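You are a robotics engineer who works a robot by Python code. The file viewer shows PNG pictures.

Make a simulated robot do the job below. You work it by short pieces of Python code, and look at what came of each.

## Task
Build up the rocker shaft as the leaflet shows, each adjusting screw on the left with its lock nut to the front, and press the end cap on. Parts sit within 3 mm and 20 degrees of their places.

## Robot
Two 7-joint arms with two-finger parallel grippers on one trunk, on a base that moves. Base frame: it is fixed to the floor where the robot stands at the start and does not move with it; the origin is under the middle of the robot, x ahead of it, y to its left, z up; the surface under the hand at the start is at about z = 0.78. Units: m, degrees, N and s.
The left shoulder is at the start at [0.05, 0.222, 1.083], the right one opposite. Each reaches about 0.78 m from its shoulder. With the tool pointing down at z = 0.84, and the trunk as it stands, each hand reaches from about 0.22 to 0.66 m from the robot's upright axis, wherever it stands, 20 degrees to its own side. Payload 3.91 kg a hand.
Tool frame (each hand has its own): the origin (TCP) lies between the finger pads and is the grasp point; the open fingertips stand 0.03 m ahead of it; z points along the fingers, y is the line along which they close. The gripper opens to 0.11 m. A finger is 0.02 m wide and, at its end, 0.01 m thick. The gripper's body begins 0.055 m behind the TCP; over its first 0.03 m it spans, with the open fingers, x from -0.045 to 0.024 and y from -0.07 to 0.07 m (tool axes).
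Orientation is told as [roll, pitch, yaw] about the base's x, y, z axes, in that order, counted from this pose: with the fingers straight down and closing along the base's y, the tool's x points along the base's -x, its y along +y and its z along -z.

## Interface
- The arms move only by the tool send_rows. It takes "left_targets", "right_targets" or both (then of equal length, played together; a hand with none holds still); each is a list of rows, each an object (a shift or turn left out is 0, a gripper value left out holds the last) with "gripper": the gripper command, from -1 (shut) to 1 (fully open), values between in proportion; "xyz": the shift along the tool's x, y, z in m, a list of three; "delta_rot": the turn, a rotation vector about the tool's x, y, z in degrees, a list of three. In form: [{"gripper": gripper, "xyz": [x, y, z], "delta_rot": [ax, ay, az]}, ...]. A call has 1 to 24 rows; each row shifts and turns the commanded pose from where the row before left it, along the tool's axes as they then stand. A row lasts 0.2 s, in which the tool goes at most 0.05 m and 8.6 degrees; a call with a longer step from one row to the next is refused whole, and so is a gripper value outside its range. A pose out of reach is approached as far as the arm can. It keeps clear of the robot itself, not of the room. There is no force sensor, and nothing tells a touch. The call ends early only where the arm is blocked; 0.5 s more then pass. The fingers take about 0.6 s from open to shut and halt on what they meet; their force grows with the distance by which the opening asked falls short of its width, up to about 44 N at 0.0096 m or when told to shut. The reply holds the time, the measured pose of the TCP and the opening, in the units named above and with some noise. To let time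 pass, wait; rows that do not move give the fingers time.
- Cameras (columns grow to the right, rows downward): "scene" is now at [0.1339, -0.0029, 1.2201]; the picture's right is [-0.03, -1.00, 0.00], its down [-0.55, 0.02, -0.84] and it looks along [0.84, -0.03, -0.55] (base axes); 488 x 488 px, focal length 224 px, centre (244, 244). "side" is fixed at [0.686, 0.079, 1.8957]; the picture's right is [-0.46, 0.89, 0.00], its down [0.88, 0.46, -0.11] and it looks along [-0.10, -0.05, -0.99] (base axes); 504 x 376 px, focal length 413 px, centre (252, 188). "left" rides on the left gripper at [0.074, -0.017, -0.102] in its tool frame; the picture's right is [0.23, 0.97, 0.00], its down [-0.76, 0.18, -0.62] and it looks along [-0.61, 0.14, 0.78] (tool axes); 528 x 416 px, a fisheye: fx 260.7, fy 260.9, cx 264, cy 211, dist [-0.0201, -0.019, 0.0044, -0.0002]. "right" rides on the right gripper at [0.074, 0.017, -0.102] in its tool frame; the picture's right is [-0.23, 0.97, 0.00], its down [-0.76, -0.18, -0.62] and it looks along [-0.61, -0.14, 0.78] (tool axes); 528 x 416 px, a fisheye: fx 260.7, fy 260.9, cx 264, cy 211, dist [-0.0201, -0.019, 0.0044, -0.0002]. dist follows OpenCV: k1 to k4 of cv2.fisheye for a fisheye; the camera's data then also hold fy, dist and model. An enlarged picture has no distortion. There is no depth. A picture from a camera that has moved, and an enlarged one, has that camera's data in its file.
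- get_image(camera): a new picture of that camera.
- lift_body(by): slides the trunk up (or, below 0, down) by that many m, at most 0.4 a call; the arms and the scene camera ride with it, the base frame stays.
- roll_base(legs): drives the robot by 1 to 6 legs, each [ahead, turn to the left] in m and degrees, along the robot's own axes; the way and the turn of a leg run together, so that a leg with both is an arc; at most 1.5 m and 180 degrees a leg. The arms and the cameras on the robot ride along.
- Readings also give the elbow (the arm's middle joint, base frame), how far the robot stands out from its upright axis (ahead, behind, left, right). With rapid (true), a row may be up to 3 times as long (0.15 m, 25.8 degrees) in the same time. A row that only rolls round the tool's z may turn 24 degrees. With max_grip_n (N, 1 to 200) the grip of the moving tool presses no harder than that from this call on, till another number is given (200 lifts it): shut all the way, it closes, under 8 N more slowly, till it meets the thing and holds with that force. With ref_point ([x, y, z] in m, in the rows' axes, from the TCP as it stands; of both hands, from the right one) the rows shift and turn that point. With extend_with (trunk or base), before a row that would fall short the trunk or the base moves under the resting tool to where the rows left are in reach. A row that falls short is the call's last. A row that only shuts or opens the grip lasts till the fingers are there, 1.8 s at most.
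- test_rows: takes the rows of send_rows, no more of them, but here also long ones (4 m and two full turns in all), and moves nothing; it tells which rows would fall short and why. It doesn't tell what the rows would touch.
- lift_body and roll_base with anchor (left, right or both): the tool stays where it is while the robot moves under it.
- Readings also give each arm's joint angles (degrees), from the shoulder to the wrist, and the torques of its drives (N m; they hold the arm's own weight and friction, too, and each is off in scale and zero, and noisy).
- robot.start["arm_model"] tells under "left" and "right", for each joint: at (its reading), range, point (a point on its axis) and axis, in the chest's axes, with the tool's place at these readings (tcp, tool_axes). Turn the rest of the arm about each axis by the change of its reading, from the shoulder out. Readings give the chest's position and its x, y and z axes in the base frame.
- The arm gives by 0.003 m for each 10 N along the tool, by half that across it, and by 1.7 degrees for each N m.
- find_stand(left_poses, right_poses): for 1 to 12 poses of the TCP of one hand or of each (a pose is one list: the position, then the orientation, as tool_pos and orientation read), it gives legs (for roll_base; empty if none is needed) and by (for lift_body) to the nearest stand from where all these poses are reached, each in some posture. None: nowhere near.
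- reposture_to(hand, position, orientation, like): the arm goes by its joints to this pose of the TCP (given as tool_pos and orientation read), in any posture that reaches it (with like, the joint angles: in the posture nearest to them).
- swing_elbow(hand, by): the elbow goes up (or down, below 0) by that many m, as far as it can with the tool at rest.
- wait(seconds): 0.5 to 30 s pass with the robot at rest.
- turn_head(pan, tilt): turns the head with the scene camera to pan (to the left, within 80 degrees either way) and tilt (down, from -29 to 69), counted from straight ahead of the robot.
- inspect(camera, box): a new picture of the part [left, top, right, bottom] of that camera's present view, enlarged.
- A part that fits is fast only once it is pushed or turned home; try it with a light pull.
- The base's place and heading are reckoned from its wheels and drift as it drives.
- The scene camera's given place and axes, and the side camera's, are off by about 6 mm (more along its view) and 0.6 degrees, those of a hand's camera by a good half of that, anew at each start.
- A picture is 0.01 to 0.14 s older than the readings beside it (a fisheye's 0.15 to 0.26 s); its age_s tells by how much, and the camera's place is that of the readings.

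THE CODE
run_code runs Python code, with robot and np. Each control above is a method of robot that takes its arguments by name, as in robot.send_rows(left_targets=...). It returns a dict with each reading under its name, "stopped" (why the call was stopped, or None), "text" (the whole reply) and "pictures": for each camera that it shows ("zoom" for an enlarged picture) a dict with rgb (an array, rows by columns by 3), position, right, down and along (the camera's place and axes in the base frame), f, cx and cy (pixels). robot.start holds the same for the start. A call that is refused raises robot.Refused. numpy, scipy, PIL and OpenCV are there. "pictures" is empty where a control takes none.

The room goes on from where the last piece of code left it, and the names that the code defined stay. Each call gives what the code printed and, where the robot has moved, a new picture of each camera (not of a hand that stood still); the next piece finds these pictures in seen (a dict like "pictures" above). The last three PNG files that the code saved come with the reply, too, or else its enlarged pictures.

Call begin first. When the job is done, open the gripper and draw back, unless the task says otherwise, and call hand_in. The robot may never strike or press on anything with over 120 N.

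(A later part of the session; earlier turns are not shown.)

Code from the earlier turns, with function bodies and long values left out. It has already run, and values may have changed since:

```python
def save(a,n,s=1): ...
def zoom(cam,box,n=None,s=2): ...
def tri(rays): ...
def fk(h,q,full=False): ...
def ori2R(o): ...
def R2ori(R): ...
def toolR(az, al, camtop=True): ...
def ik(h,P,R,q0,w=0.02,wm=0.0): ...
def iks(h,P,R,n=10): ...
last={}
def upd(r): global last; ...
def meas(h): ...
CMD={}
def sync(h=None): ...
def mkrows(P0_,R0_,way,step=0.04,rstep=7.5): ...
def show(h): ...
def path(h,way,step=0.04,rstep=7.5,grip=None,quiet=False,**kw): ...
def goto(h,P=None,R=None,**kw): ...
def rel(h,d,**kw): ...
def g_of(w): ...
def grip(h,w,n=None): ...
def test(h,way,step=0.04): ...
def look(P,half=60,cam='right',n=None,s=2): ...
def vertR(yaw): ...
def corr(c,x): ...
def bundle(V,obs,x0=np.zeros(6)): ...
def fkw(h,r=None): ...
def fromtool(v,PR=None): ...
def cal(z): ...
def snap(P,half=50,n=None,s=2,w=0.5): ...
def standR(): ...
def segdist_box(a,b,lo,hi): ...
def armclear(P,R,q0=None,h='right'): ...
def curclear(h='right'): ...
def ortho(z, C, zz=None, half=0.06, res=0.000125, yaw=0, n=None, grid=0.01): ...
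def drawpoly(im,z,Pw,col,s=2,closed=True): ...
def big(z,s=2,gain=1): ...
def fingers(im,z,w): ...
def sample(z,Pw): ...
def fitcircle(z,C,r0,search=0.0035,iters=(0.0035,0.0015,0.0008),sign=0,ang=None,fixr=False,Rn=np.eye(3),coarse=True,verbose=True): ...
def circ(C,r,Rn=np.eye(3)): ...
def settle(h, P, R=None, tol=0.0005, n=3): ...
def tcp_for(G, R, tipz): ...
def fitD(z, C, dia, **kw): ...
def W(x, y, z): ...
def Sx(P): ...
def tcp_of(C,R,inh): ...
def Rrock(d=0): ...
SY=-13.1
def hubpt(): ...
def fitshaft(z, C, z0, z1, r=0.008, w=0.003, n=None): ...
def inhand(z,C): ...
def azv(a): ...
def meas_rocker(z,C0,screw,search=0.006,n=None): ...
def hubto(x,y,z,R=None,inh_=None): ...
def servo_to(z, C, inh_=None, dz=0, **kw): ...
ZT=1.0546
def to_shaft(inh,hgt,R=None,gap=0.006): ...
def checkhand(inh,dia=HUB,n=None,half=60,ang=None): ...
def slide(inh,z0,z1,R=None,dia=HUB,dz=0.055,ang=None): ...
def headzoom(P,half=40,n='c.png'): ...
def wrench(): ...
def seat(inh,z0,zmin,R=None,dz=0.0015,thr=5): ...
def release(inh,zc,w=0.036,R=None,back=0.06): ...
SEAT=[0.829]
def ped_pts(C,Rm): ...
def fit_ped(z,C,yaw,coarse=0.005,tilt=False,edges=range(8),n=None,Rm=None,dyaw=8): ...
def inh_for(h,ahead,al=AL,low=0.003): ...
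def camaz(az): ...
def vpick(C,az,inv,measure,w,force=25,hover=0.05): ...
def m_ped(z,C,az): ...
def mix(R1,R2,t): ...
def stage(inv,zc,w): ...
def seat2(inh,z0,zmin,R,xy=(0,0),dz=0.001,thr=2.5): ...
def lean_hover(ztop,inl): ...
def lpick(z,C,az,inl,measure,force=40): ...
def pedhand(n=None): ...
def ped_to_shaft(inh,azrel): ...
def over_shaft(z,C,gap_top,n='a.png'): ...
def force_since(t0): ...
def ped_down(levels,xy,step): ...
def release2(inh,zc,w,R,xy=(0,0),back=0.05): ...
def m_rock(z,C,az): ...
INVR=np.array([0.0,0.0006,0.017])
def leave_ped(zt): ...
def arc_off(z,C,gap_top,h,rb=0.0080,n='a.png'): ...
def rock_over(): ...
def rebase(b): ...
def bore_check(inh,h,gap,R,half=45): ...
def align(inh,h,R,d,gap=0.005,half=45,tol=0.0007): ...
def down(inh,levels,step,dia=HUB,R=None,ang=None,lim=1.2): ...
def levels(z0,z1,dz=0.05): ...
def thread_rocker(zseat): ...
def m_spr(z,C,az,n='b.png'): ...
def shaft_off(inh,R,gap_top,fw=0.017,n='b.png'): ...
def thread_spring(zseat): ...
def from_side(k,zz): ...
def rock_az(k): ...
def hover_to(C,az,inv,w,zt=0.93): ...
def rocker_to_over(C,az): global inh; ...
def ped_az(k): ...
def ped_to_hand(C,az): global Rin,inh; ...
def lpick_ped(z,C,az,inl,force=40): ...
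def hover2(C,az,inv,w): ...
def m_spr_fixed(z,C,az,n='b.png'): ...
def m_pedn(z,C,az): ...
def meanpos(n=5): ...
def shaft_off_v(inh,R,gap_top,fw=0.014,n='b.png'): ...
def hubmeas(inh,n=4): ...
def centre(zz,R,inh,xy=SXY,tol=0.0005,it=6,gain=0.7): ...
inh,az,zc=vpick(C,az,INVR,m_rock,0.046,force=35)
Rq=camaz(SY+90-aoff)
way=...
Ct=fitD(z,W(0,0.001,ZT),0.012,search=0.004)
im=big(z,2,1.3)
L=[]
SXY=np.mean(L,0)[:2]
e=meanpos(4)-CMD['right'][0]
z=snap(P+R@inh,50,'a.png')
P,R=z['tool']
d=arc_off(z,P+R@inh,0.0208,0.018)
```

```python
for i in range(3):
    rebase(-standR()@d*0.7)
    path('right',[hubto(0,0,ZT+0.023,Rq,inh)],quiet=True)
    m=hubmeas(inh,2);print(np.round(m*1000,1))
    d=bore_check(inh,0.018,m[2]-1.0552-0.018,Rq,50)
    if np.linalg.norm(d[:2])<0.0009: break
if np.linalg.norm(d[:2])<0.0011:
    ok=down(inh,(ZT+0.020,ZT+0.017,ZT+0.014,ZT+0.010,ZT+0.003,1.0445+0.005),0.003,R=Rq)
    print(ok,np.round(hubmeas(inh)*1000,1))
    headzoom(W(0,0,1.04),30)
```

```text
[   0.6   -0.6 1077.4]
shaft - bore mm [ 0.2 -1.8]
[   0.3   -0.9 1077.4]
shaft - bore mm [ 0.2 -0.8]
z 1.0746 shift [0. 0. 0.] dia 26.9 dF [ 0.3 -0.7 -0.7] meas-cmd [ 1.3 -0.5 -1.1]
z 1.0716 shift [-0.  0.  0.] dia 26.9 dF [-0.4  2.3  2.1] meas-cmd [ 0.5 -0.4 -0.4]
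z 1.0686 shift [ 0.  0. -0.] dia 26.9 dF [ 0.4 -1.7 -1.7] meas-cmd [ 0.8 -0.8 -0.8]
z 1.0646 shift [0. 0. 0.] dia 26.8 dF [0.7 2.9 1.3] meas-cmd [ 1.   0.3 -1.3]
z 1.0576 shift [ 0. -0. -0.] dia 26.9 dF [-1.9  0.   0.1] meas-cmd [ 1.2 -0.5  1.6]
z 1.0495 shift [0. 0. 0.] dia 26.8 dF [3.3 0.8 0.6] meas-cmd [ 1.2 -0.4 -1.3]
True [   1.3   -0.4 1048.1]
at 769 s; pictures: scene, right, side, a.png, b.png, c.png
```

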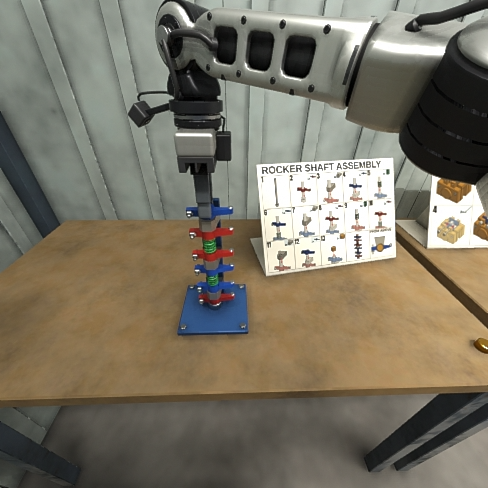

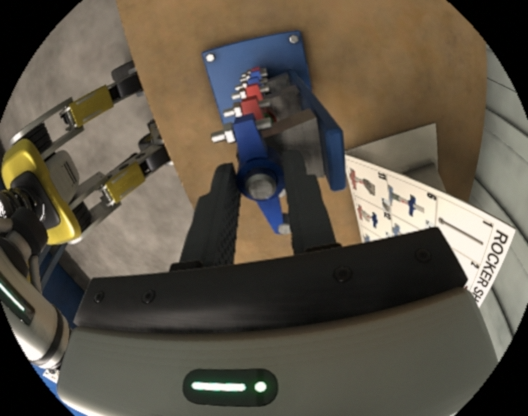

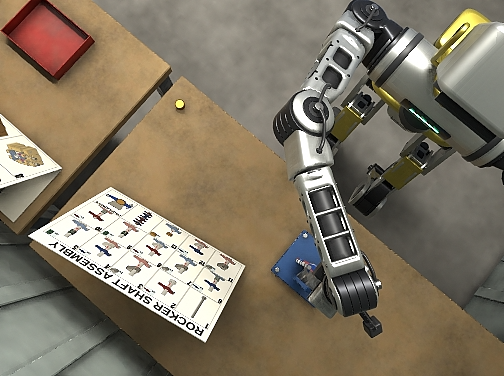

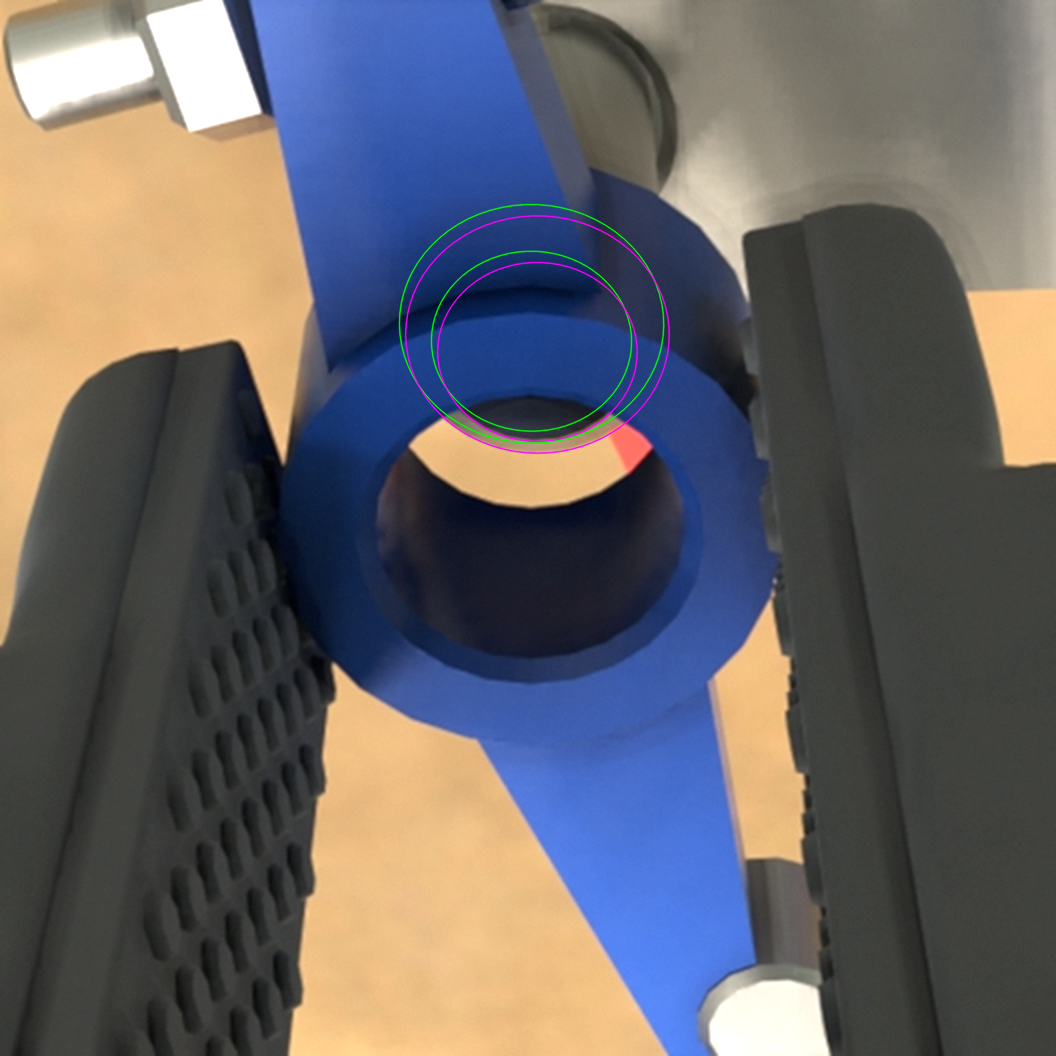

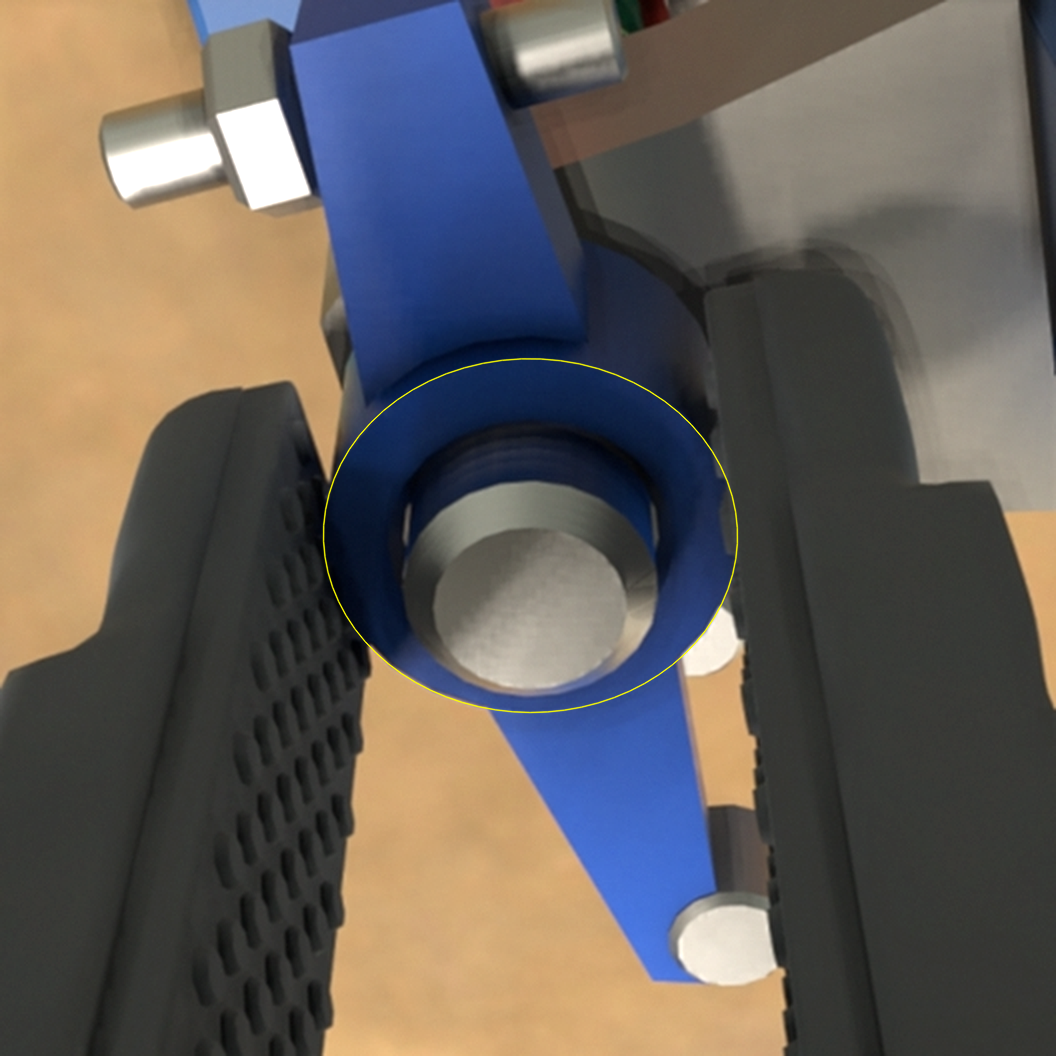

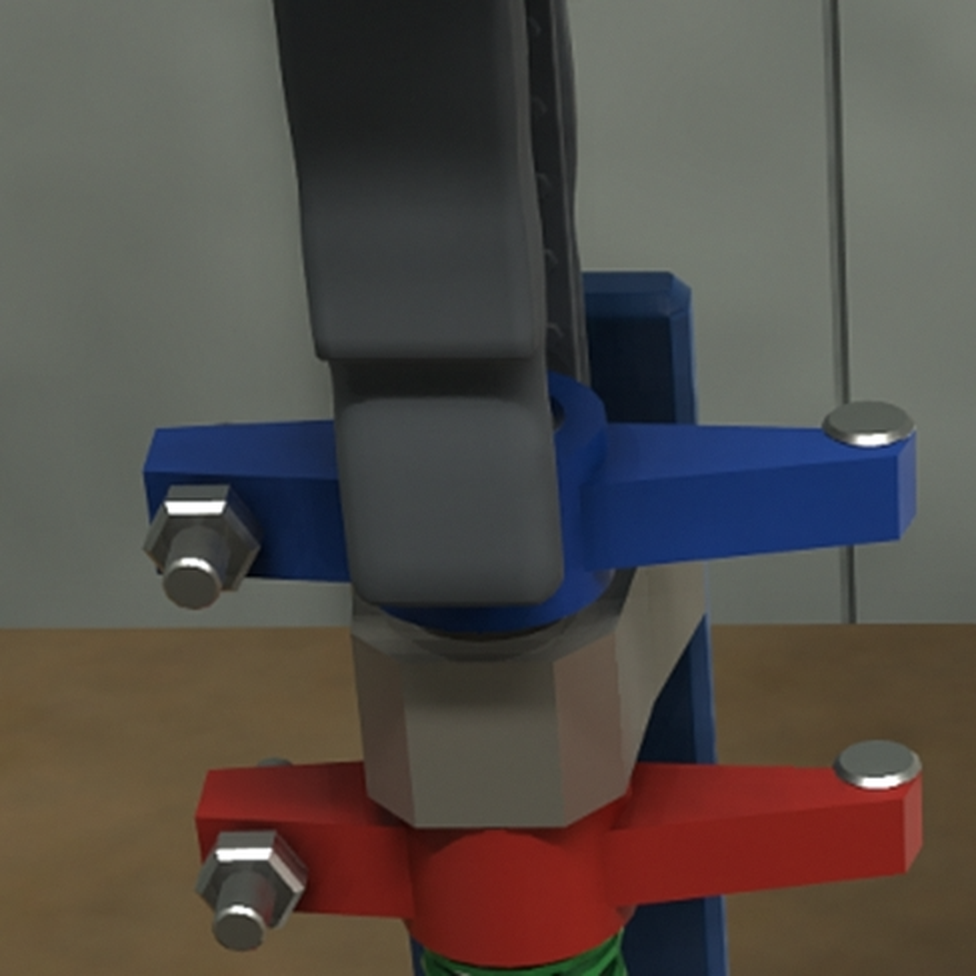

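```python
zs_=seat2(inh,1.0495,1.040,Rq,thr=4.5)
m=hubmeas(inh);print(np.round(m*1000,1))
path('right',[hubto(0,0,zs_+0.0015,Rq,inh)],quiet=True)
grip('right',0.034)
path('right',[hubto(0,0,1.06,Rq,inh),hubto(0,0,1.10,Rq,inh)],step=0.012)
SEAT.append(1.0445)
z=snap(W(0,0,1.05),70);Ct=fitD(z,W(0.001,0,ZT+0.001),0.012,search=0.004);print('shaft',Sx(Ct))
C2,az2=meas_rocker(z,W(0.001,0,1.0445),SY+90,n='a.png')
headzoom(W(0,0,1.04),30)
zoom('scene',[300,225,400,275],'b.png')
```

```text
seat [(1.0485, 0.3), (1.0475, -0.4), (1.0465, -1.7), (1.0455, 1.2), (1.0445, 1.7), (1.0435, 4.7)]
[   1.5   -1.3 1043.6]
opening 0.0342
right P [0.6948 0.2583 1.1175] err mm [ 0.4 -0.4 -0.4] rot [-0.2 -0.1  0. ] open 0.0342 q [119.8, -11.0, -95.2, 39.8, -62.7, 105.3, -38.3] chest z 1.079
circle [0.6943 0.2578 1.0556] dia mm 12.08 mad 0.02
shaft [-0.0003  0.0005  1.0567]
circle [0.6945 0.2584 1.0445] dia mm 27.00 mad 0.04
hub [-0.0003  0.0008  1.0451] screw dir (stand) 90.9 pad dist 41.1 dia 8.4 in hand mm [ 0.3 -0.4 72.3]
at 780 s; pictures: scene, right, side, a.png, c.png, b.png
```

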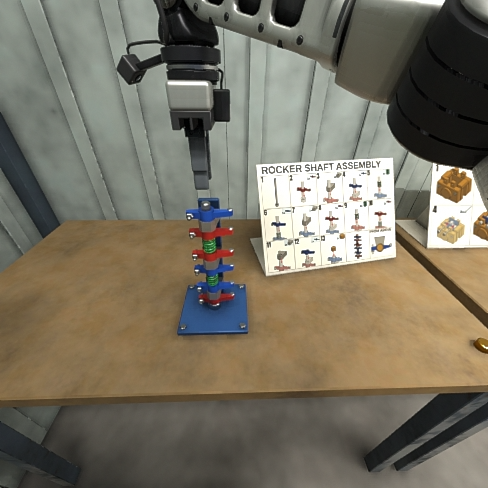

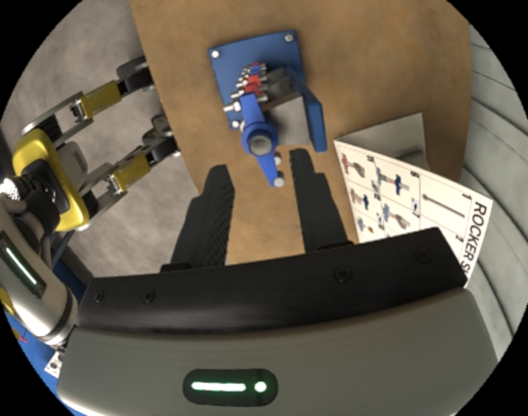

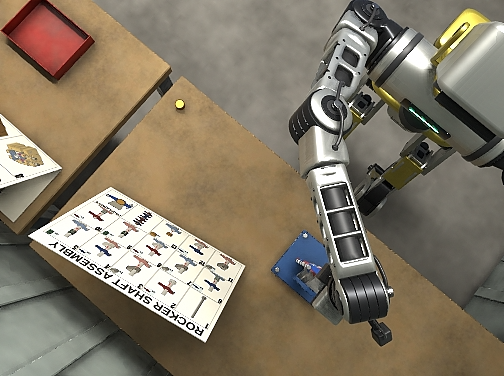

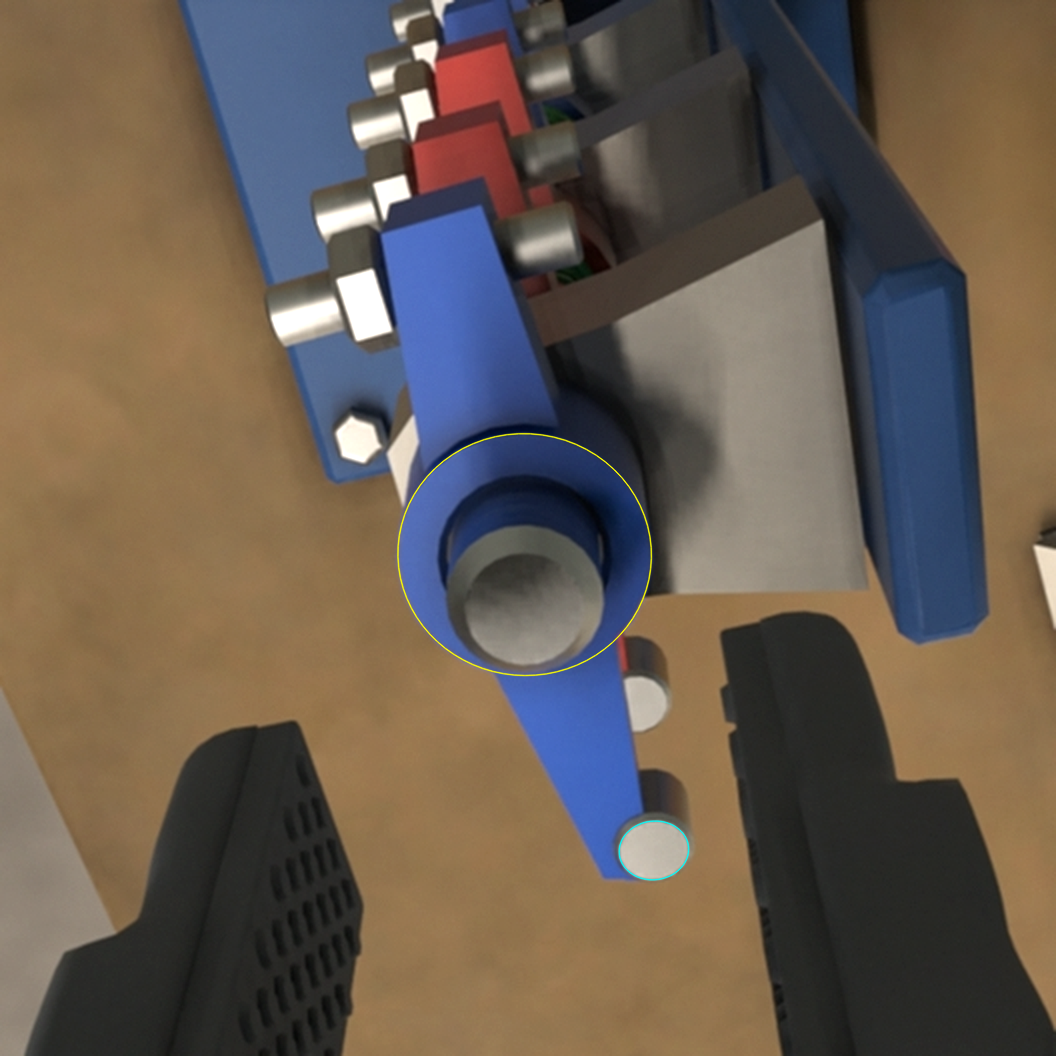

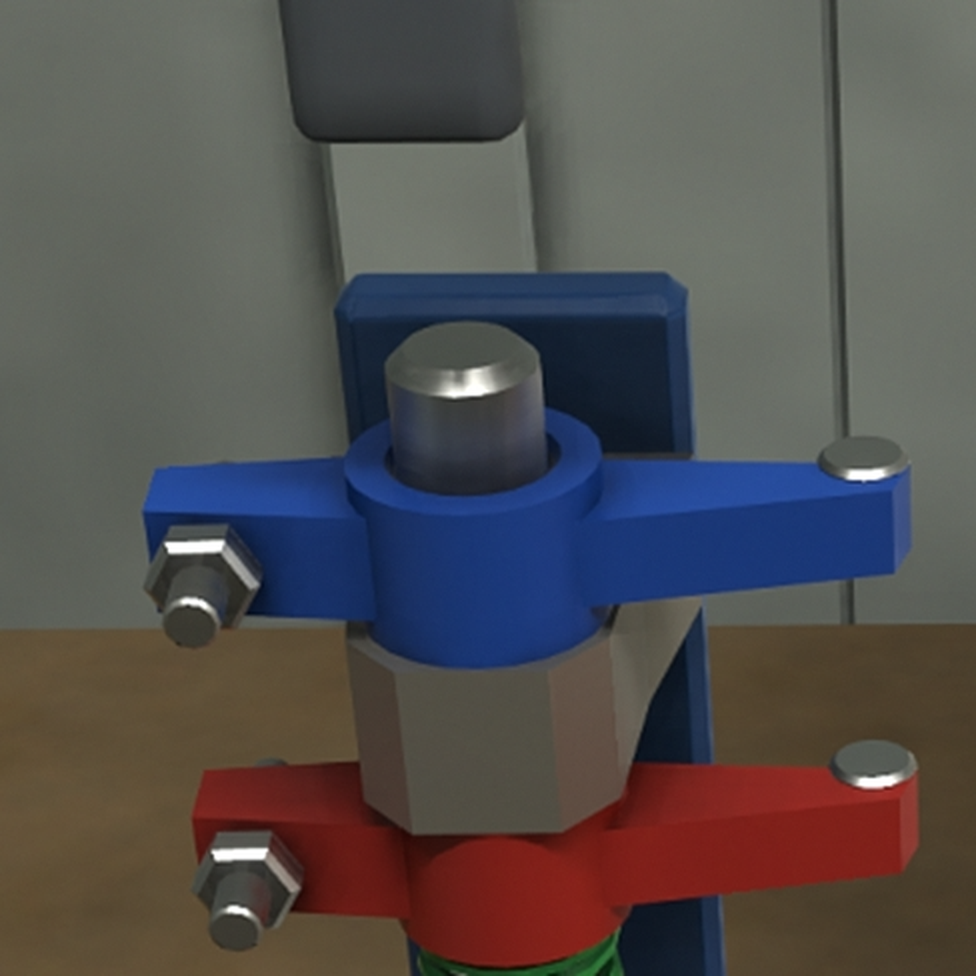

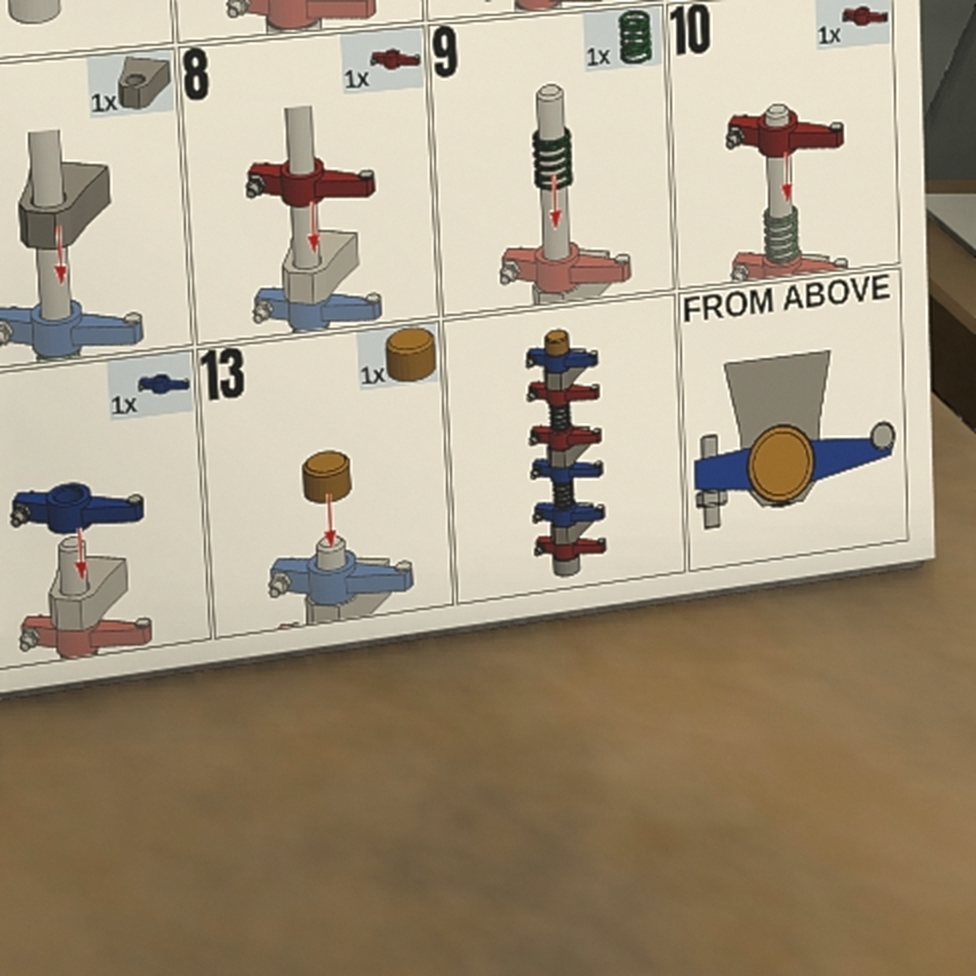

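```python
Cc=W(-0.105,-0.553,0.7975);Rc=camaz(SY+140)
way=[hubto(-0.03,-0.12,1.105,camaz(SY+100),INVR),hubto(-0.07,-0.26,1.03,camaz(SY+120),INVR),hubto(-0.09,-0.45,0.93,Rc,INVR),hubto(-0.105,-0.553,0.86,Rc,INVR)]
test('right',way+[hubto(-0.105,-0.553,0.7975,Rc,INVR)])
path('right',way,step=0.035,grip=g_of(0.046))
print(last['right_elbow'])
z=snap(Cc,50,'b.png')
```

```text
every row is in reach
right P [ 0.4693 -0.2572  0.8728] err mm [ 2.6  0.2 -4.2] rot [-0.  -0.3 -0.1] open 0.0461 q [99.6, 85.2, -102.8, 94.8, -89.6, 86.3, -131.1] chest z 1.0783
[0.1837, -0.2162, 1.0836]
at 785 s; pictures: scene, right, side, b.png
```

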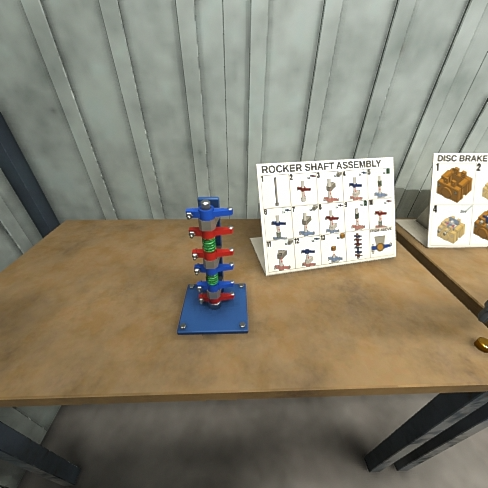

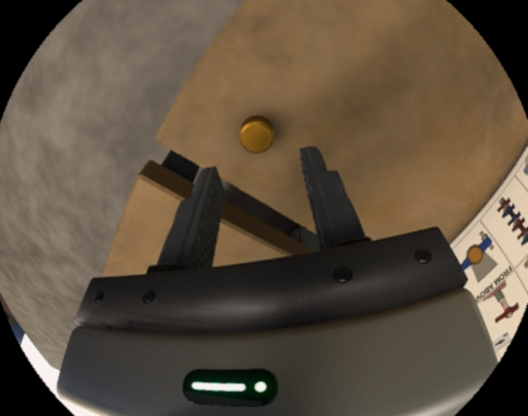

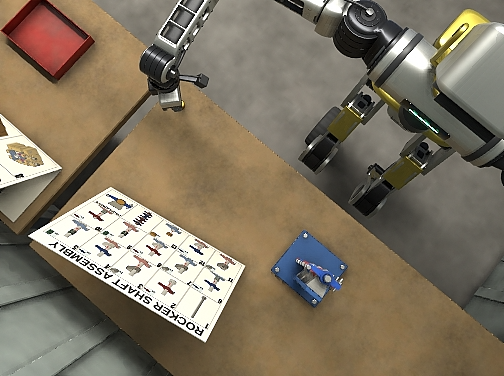

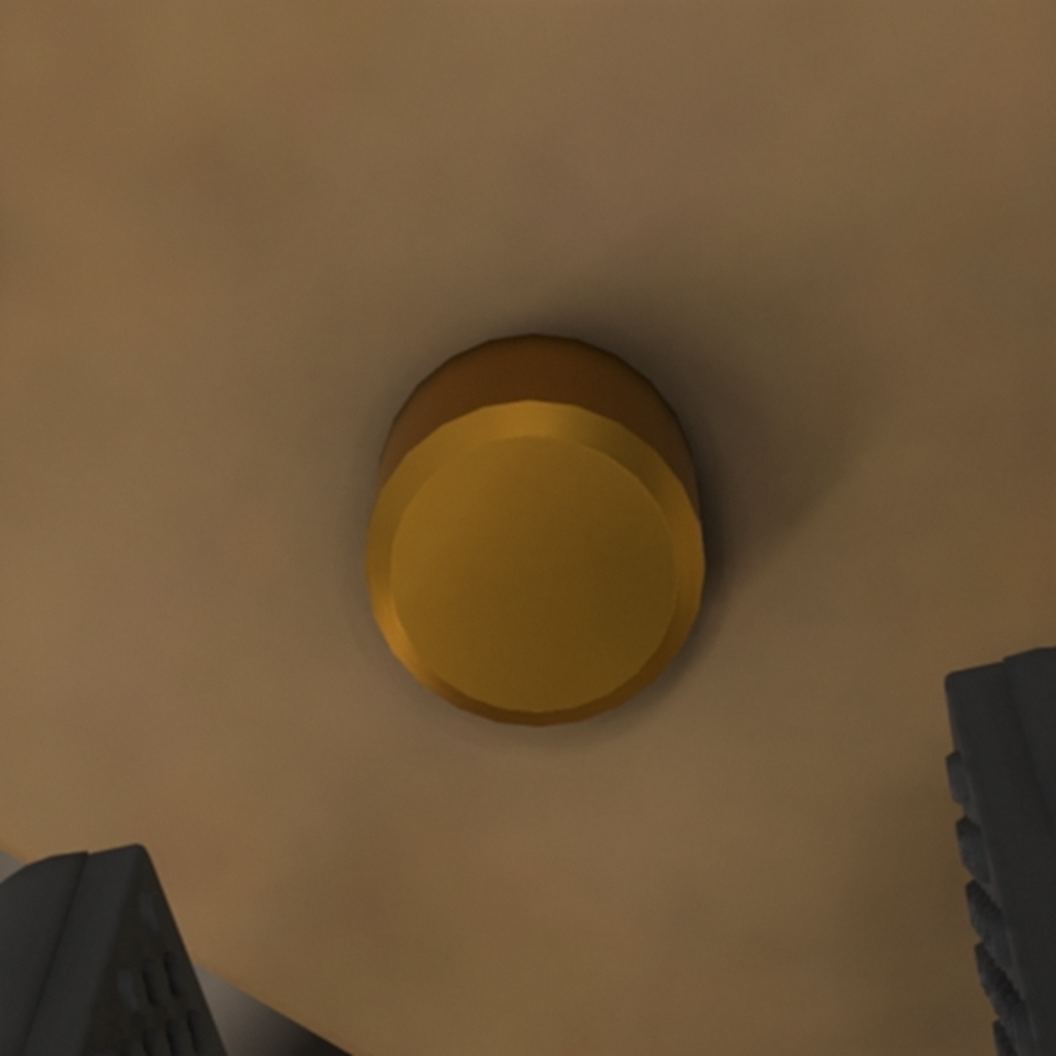

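```python
def onplane(z,uv,h):
    d=z['right']*(uv[0]-z['cx'])/z['f']+z['down']*(uv[1]-z['cy'])/z['f']+np.array(z['along'])
    o=np.array(z['position']);return o+d*(h-o[2])/d[2]
z1=z
for k in ('right','down','along','position'): z1[k]=np.array(z1[k])
C1,r1=fitcircle(z1,onplane(z1,(536/2,574/2),0.7985),0.0105,search=0.001)
e=meanpos(2)-CMD['right'][0];rebase(e)
goto('right',tcp_of(C1+[0,0,0.028],Rc,INVR),Rc,step=0.015)
z2=snap(C1,55,'b.png')
C2,r2=fitcircle(z2,C1,r1,search=0.002)
# triangulate centre
A=np.zeros((3,3));b=np.zeros(3)
o1,o2=np.array(z1['position']),np.array(z2['position'])
# size match: r*(t) equal in both views
t=np.linspace(-0.01,0.01,201)
f1=(o1[2]-C1[2]-t)/(o1[2]-C1[2]);f2=(o2[2]-C2[2]-t)/(o2[2]-C2[2])
i=np.abs(r1*f1-r2*f2).argmin();print('top z by size',C1[2]+t[i],'dia',2*r1*f1[i], Sx(o1+(C1-o1)*f1[i]),Sx(o2+(C2-o2)*f2[i]))
im=big(z2,2,1.3);drawpoly(im,z2,circ(C2,r2),(0,255,0));save(im,'a.png')
```

```text
circle [ 0.467  -0.2575  0.7985] dia mm 21.72 mad 0.03
right P [ 0.4655 -0.2593  0.8466] err mm [-1.1 -1.5  3.1] rot [-0.1 -0.2  0.1] open 0.0461 q [96.2, 85.3, -104.4, 94.3, -90.3, 81.5, -131.6] chest z 1.0783
circle [ 0.467  -0.258   0.7985] dia mm 21.89 mad 0.03
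top z by size 0.8056 dia 0.020841980088213564 [-0.1067 -0.5509  0.8056] [-0.1071 -0.5511  0.8056]
at 787 s; pictures: scene, right, side, b.png, a.png
```

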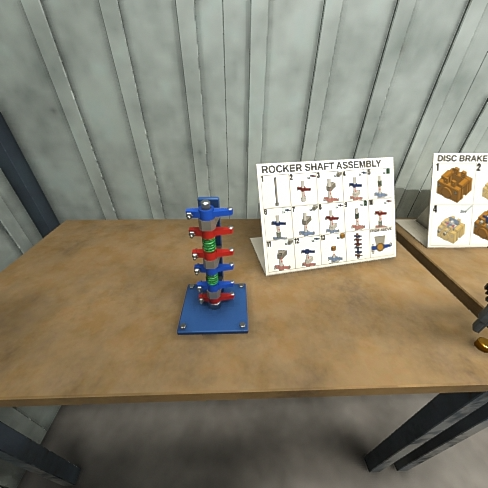

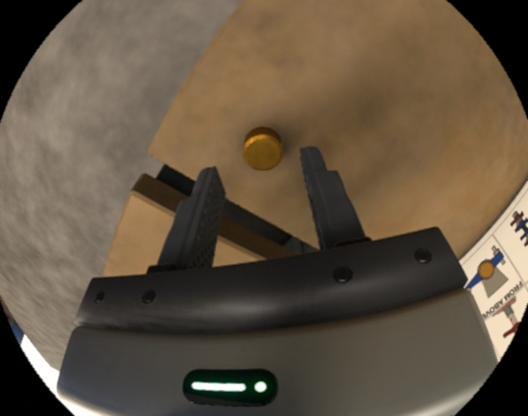

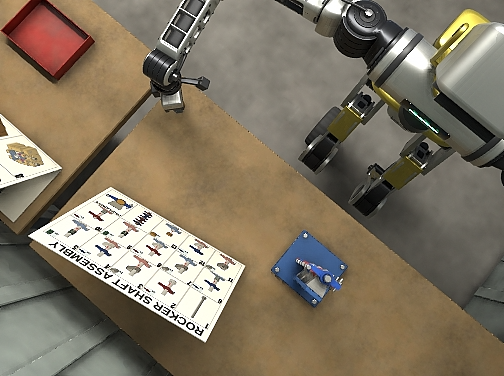

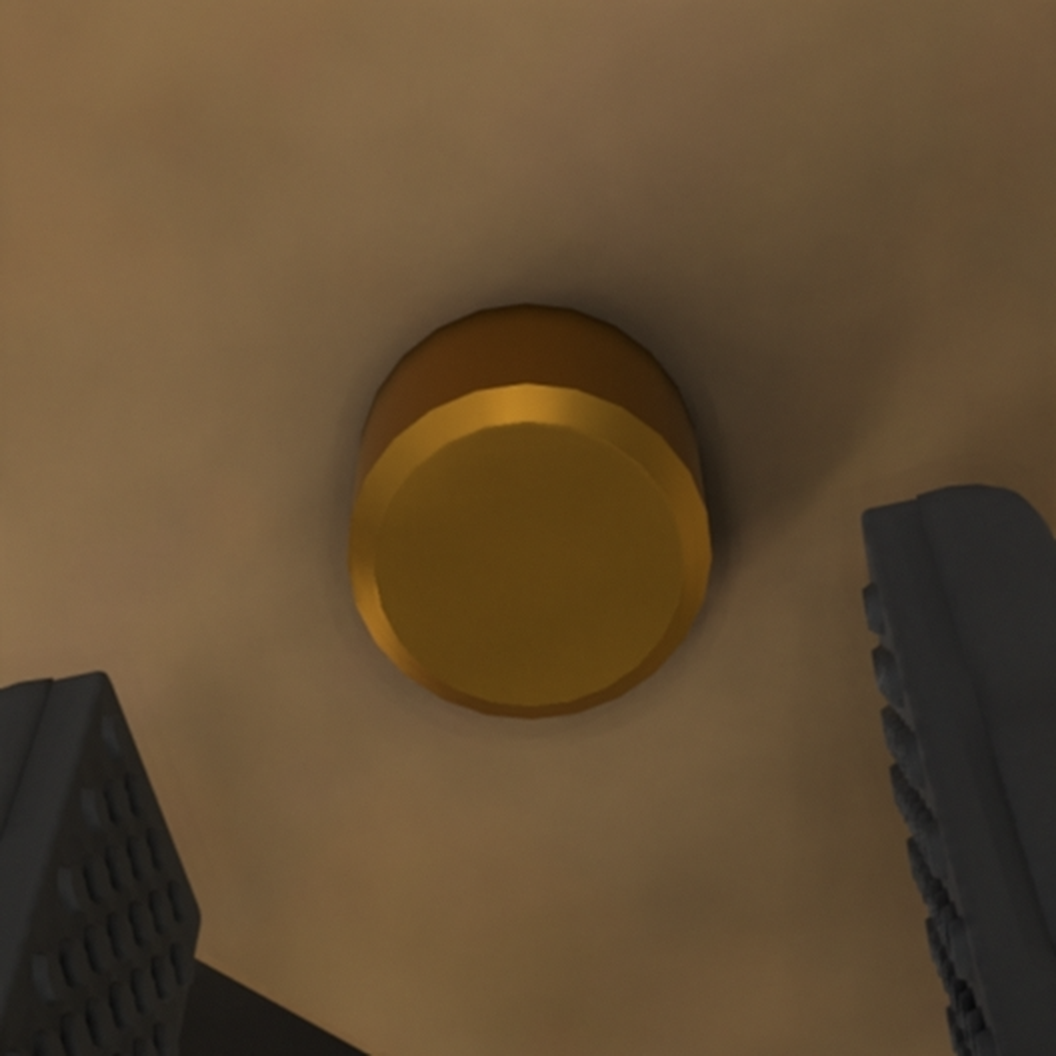

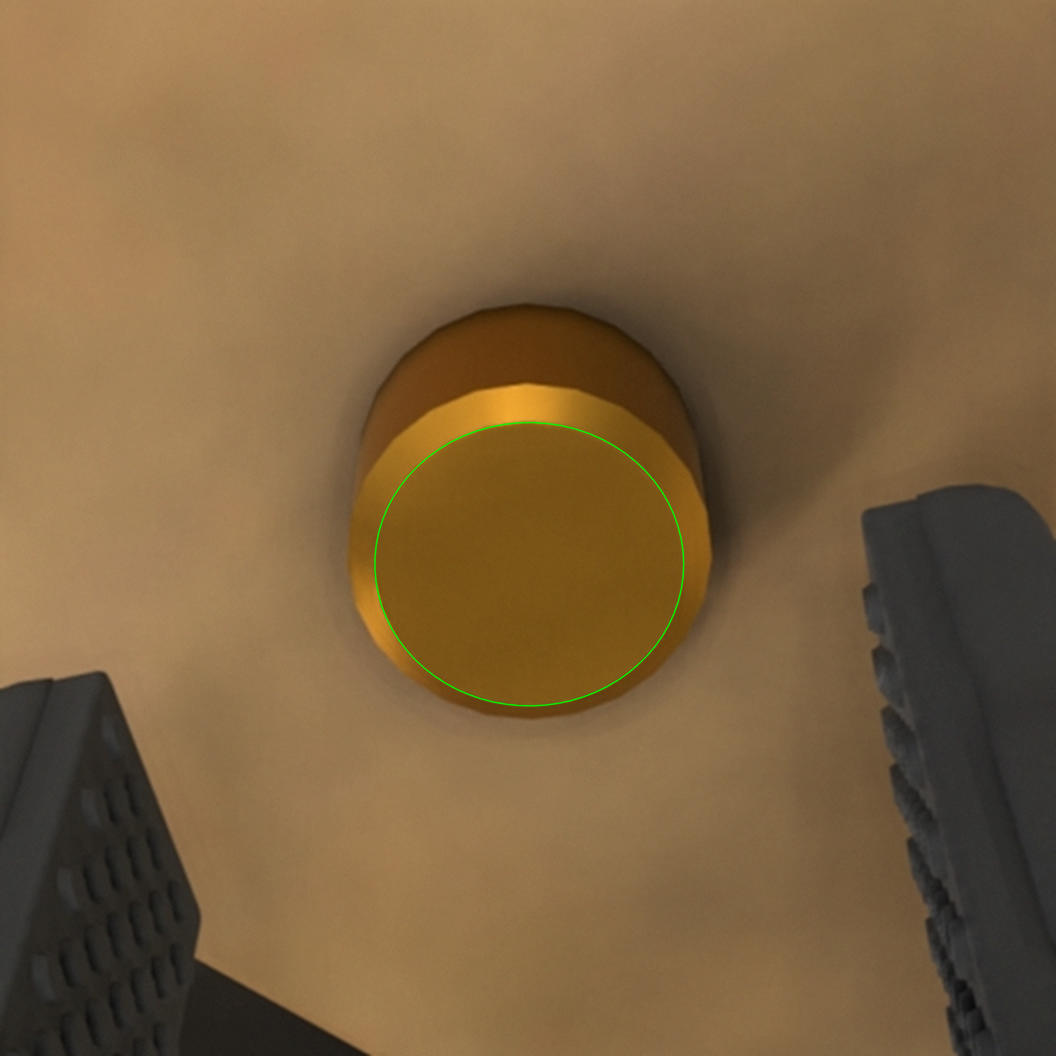

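```python
def cap_dims(z,Ct,rt,zt=0.7820):
    o=np.array(z['position'])
    Co,ro=fitcircle(z,Ct-[0,0,0.002],rt+0.002,coarse=False,iters=(0.0007,0.0005,0.0004))
    a0=np.degrees(np.arctan2(o[1]-Ct[1],o[0]-Ct[0]));th=np.radians(a0+np.arange(-50,51,4.));D=np.stack([np.cos(th),np.sin(th),0*th],1)
    best=[]
    for hh in np.arange(0.010,0.022,0.0001):
        f=(o[2]-zt-hh)/(o[2]-Co[2]);c=o+(Co-o)*f;cb=np.r_[c[:2],zt]
        g=np.linalg.norm(sample(z,cb+D*(ro*f+0.0002))-sample(z,cb+D*(ro*f-0.0002)),axis=1).mean();best.append((g,hh,ro*f,c))
    g,hh,Ro,c=max(best,key=lambda x:x[0])
    # top: on the same axis
    f=np.dot((c-o)[:2],(Ct-o)[:2])/np.dot((Ct-o)[:2],(Ct-o)[:2]);T=o+(Ct-o)*f
    print('side height %.1f outer dia %.2f top height %.1f top dia %.2f'%(hh*1000,Ro*2000,(T[2]-zt)*1000,rt*f*2000),Sx(c))
    im=big(z,2,1.3);drawpoly(im,z,circ(c,Ro),(0,255,0));drawpoly(im,z,circ(np.r_[c[:2],zt],Ro),(0,255,255));save(im,'a.png')
    return T
T1=cap_dims(z1,C1,r1);T2=cap_dims(z2,C2,r2)
```

```text
circle [ 0.4671 -0.2576  0.7965] dia mm 25.75 mad 0.02
side height 15.0 outer dia 25.68 top height 16.5 top dia 21.71 [-0.105  -0.5534  0.797 ]
circle [ 0.4671 -0.2582  0.7965] dia mm 25.97 mad 0.03
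side height 15.0 outer dia 25.89 top height 16.6 top dia 21.87 [-0.105  -0.5539  0.797 ]
at 787 s; pictures: a.png
```

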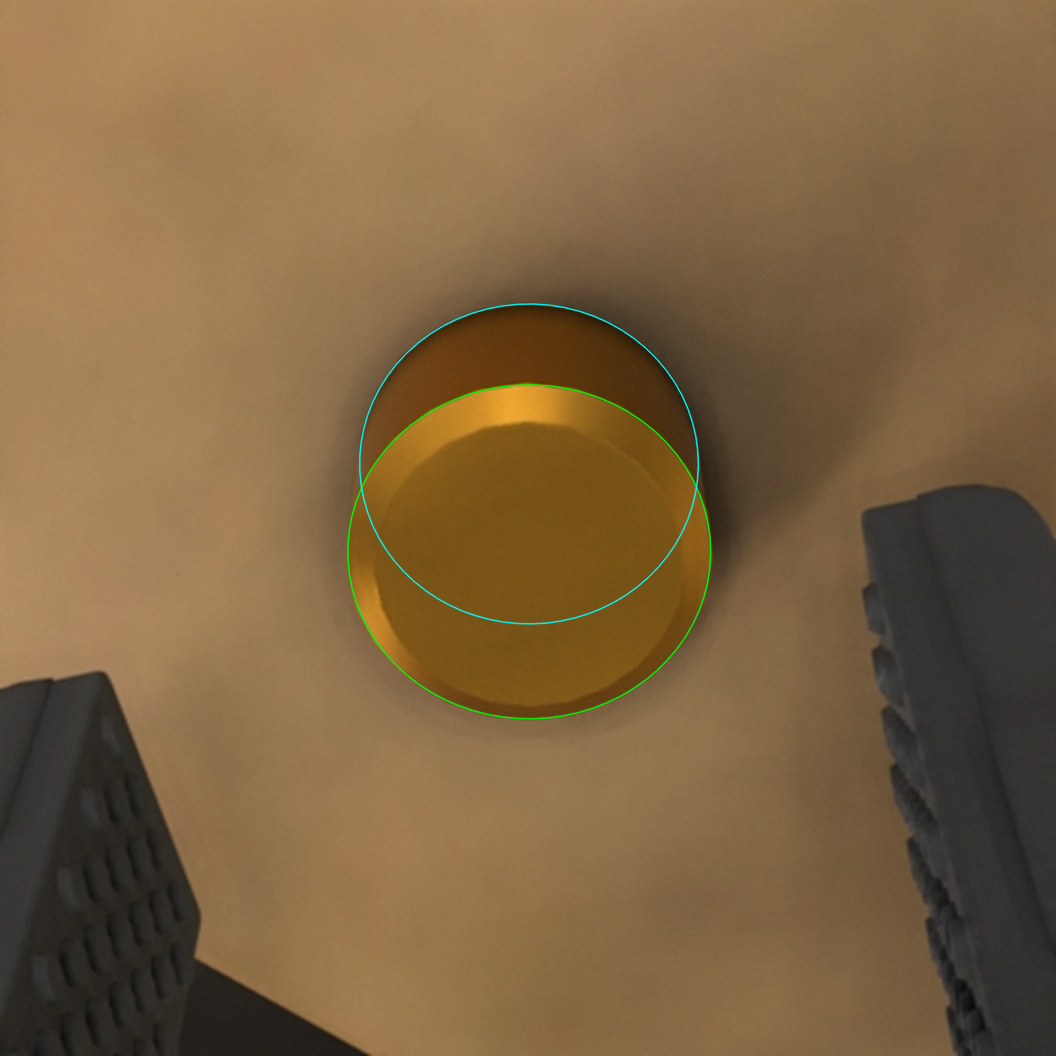

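```python
CAPD=0.0219;CAPH=0.0165
INVC=np.array([0,0.0006,0.0175])
def m_cap(z,C,search=0.0015,n=None):
    Ct=fitD(z,C,CAPD,search=search)
    print('cap',Sx(Ct),'in hand',np.round(inhand(z,Ct)*1000,1))
    if n:
        im=big(z,2,1.3);drawpoly(im,z,circ(Ct,CAPD/2),(0,255,0));save(im,n)
    return Ct
C=m_cap(z2,T2)
servo_to(z2,C,INVC,dz=0.008,step=0.008)
z=snap(C,55);C=m_cap(z,C)
P,R=z['tool'];d=C-(P+R@INVC);print(d)
assert np.linalg.norm(d[:2])<0.004 and abs(d[2]+0.008)<0.005
servo_to(z,C,INVC,step=0.004)
z=snap(C,55);C=m_cap(z,C,n='a.png')
```

```text
circle [ 0.467  -0.258   0.7986] dia mm 21.87 mad 0.03
cap [-0.1049 -0.554   0.7984] in hand [ 0.3  1.9 48.1]
right P [ 0.4654 -0.2581  0.8218] err mm [-2.1 -1.2  0.9] rot [-0.3 -0.3  0. ] open 0.0461 q [93.1, 84.6, -105.8, 93.5, -90.6, 77.0, -131.6] chest z 1.0783
circle [ 0.4678 -0.257   0.7984] dia mm 22.00 mad 0.02
cap [-0.1046 -0.5525  0.7989] in hand [-0.   2.5 22.9]
[ 0.0016  0.0011 -0.0054]
right P [ 0.4669 -0.2578  0.8167] err mm [-2.2 -2.   1.2] rot [-0.2 -0.3  0.1] open 0.0461 q [92.6, 83.7, -107.2, 93.0, -90.6, 75.2, -131.2] chest z 1.0826
circle [ 0.4663 -0.2581  0.7989] dia mm 21.89 mad 0.03
cap [-0.1056 -0.5543  0.7989] in hand [ 0.2 -0.6 18.3]
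at 790 s; pictures: scene, right, side, a.png
```

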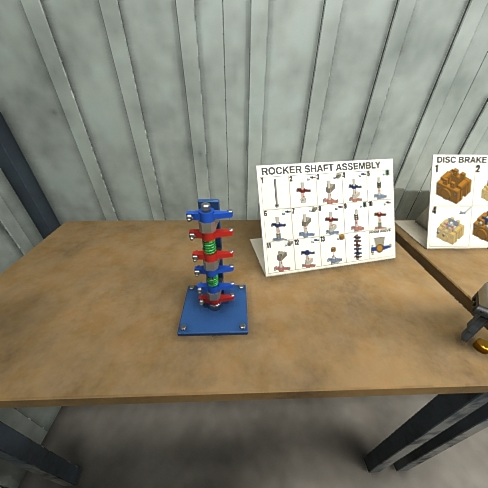

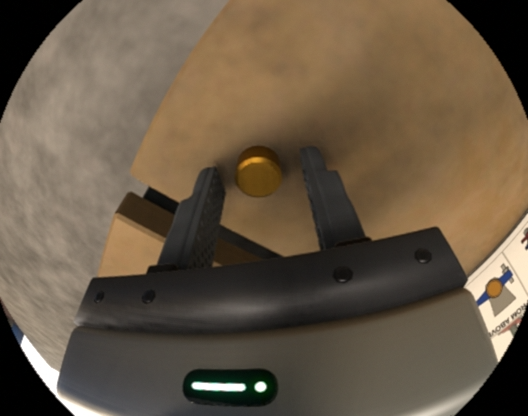

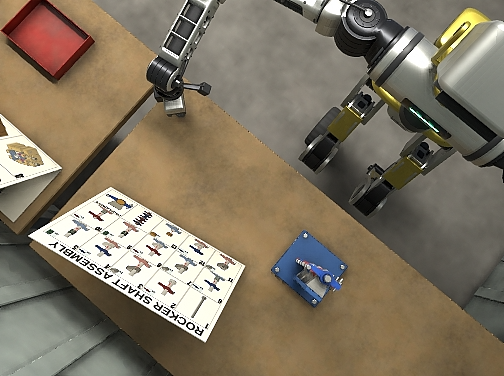

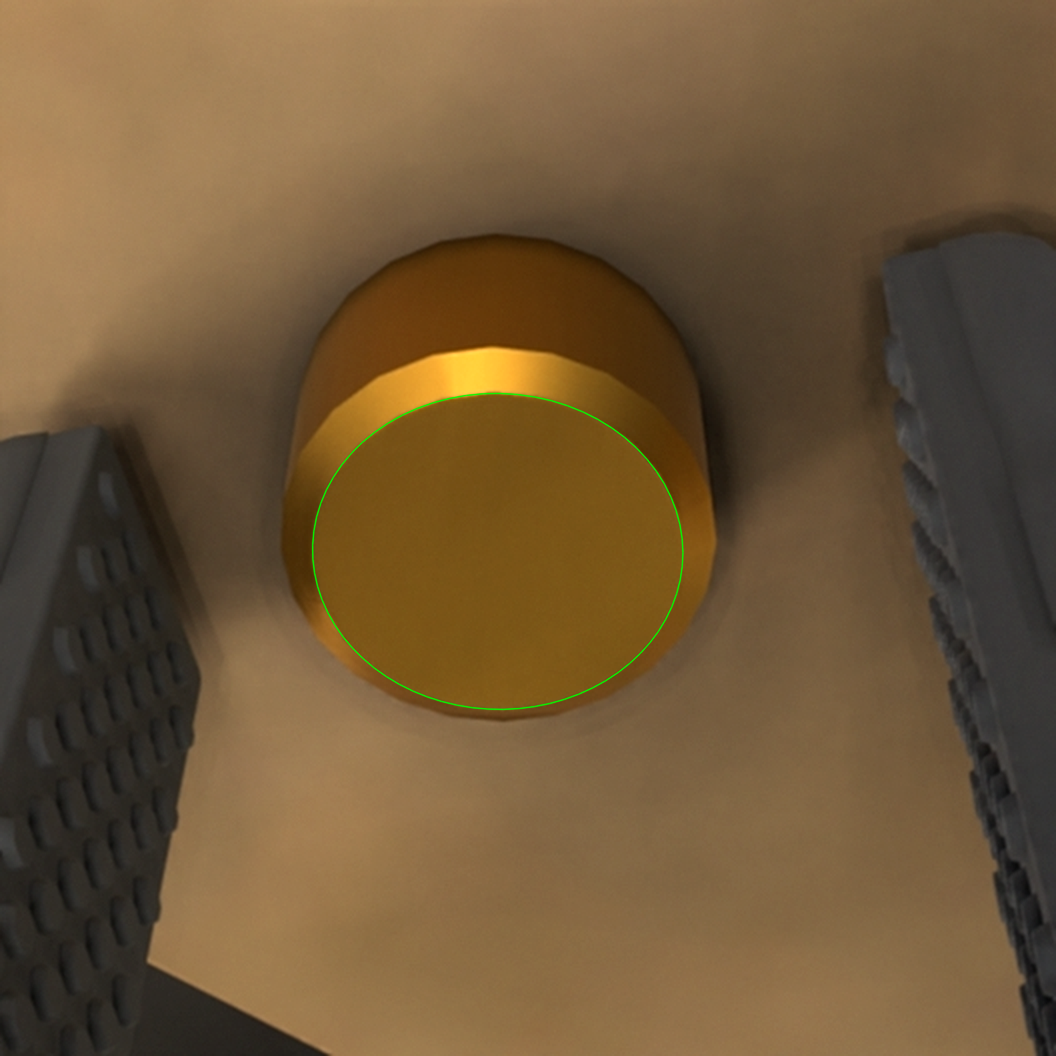

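```python
rel('right',[0,0,-0.001],quiet=True)
grip('right',0.0,40)
z=snap(C,55);C=m_cap(z,C,search=0.0025);inh=inhand(z,C)
rel('right',[0,0,0.04],step=0.015,quiet=True)
P,R=meas('right');z=snap(P+R@inh,55);P,R=z['tool'];C=m_cap(z,P+R@inh)
print('slip',np.round((inhand(z,C)-inh)*1000,1));inh=inhand(z,C)
def cap_overlay(z,C,n='a.png'):
    im=big(z,2,1.3);drawpoly(im,z,circ(C,CAPD/2),(0,255,0));drawpoly(im,z,circ(C-[0,0,0.0015],0.01295),(0,255,0));drawpoly(im,z,circ(C-[0,0,CAPH],0.01295),(0,255,255));save(im,n)
cap_overlay(z,C)
```

```text
opening 0.0248
circle [ 0.4679 -0.2565  0.7989] dia mm 21.80 mad 0.03
cap [-0.1043 -0.5526  0.7984] in hand [ 0.2  0.6 17.1]
circle [ 0.4674 -0.2573  0.8376] dia mm 21.93 mad 0.02
cap [-0.1048 -0.5531  0.8377] in hand [ 0.3  0.6 17. ]
slip [ 0.1  0.  -0.2]
at 793 s; pictures: scene, right, side, a.png
```

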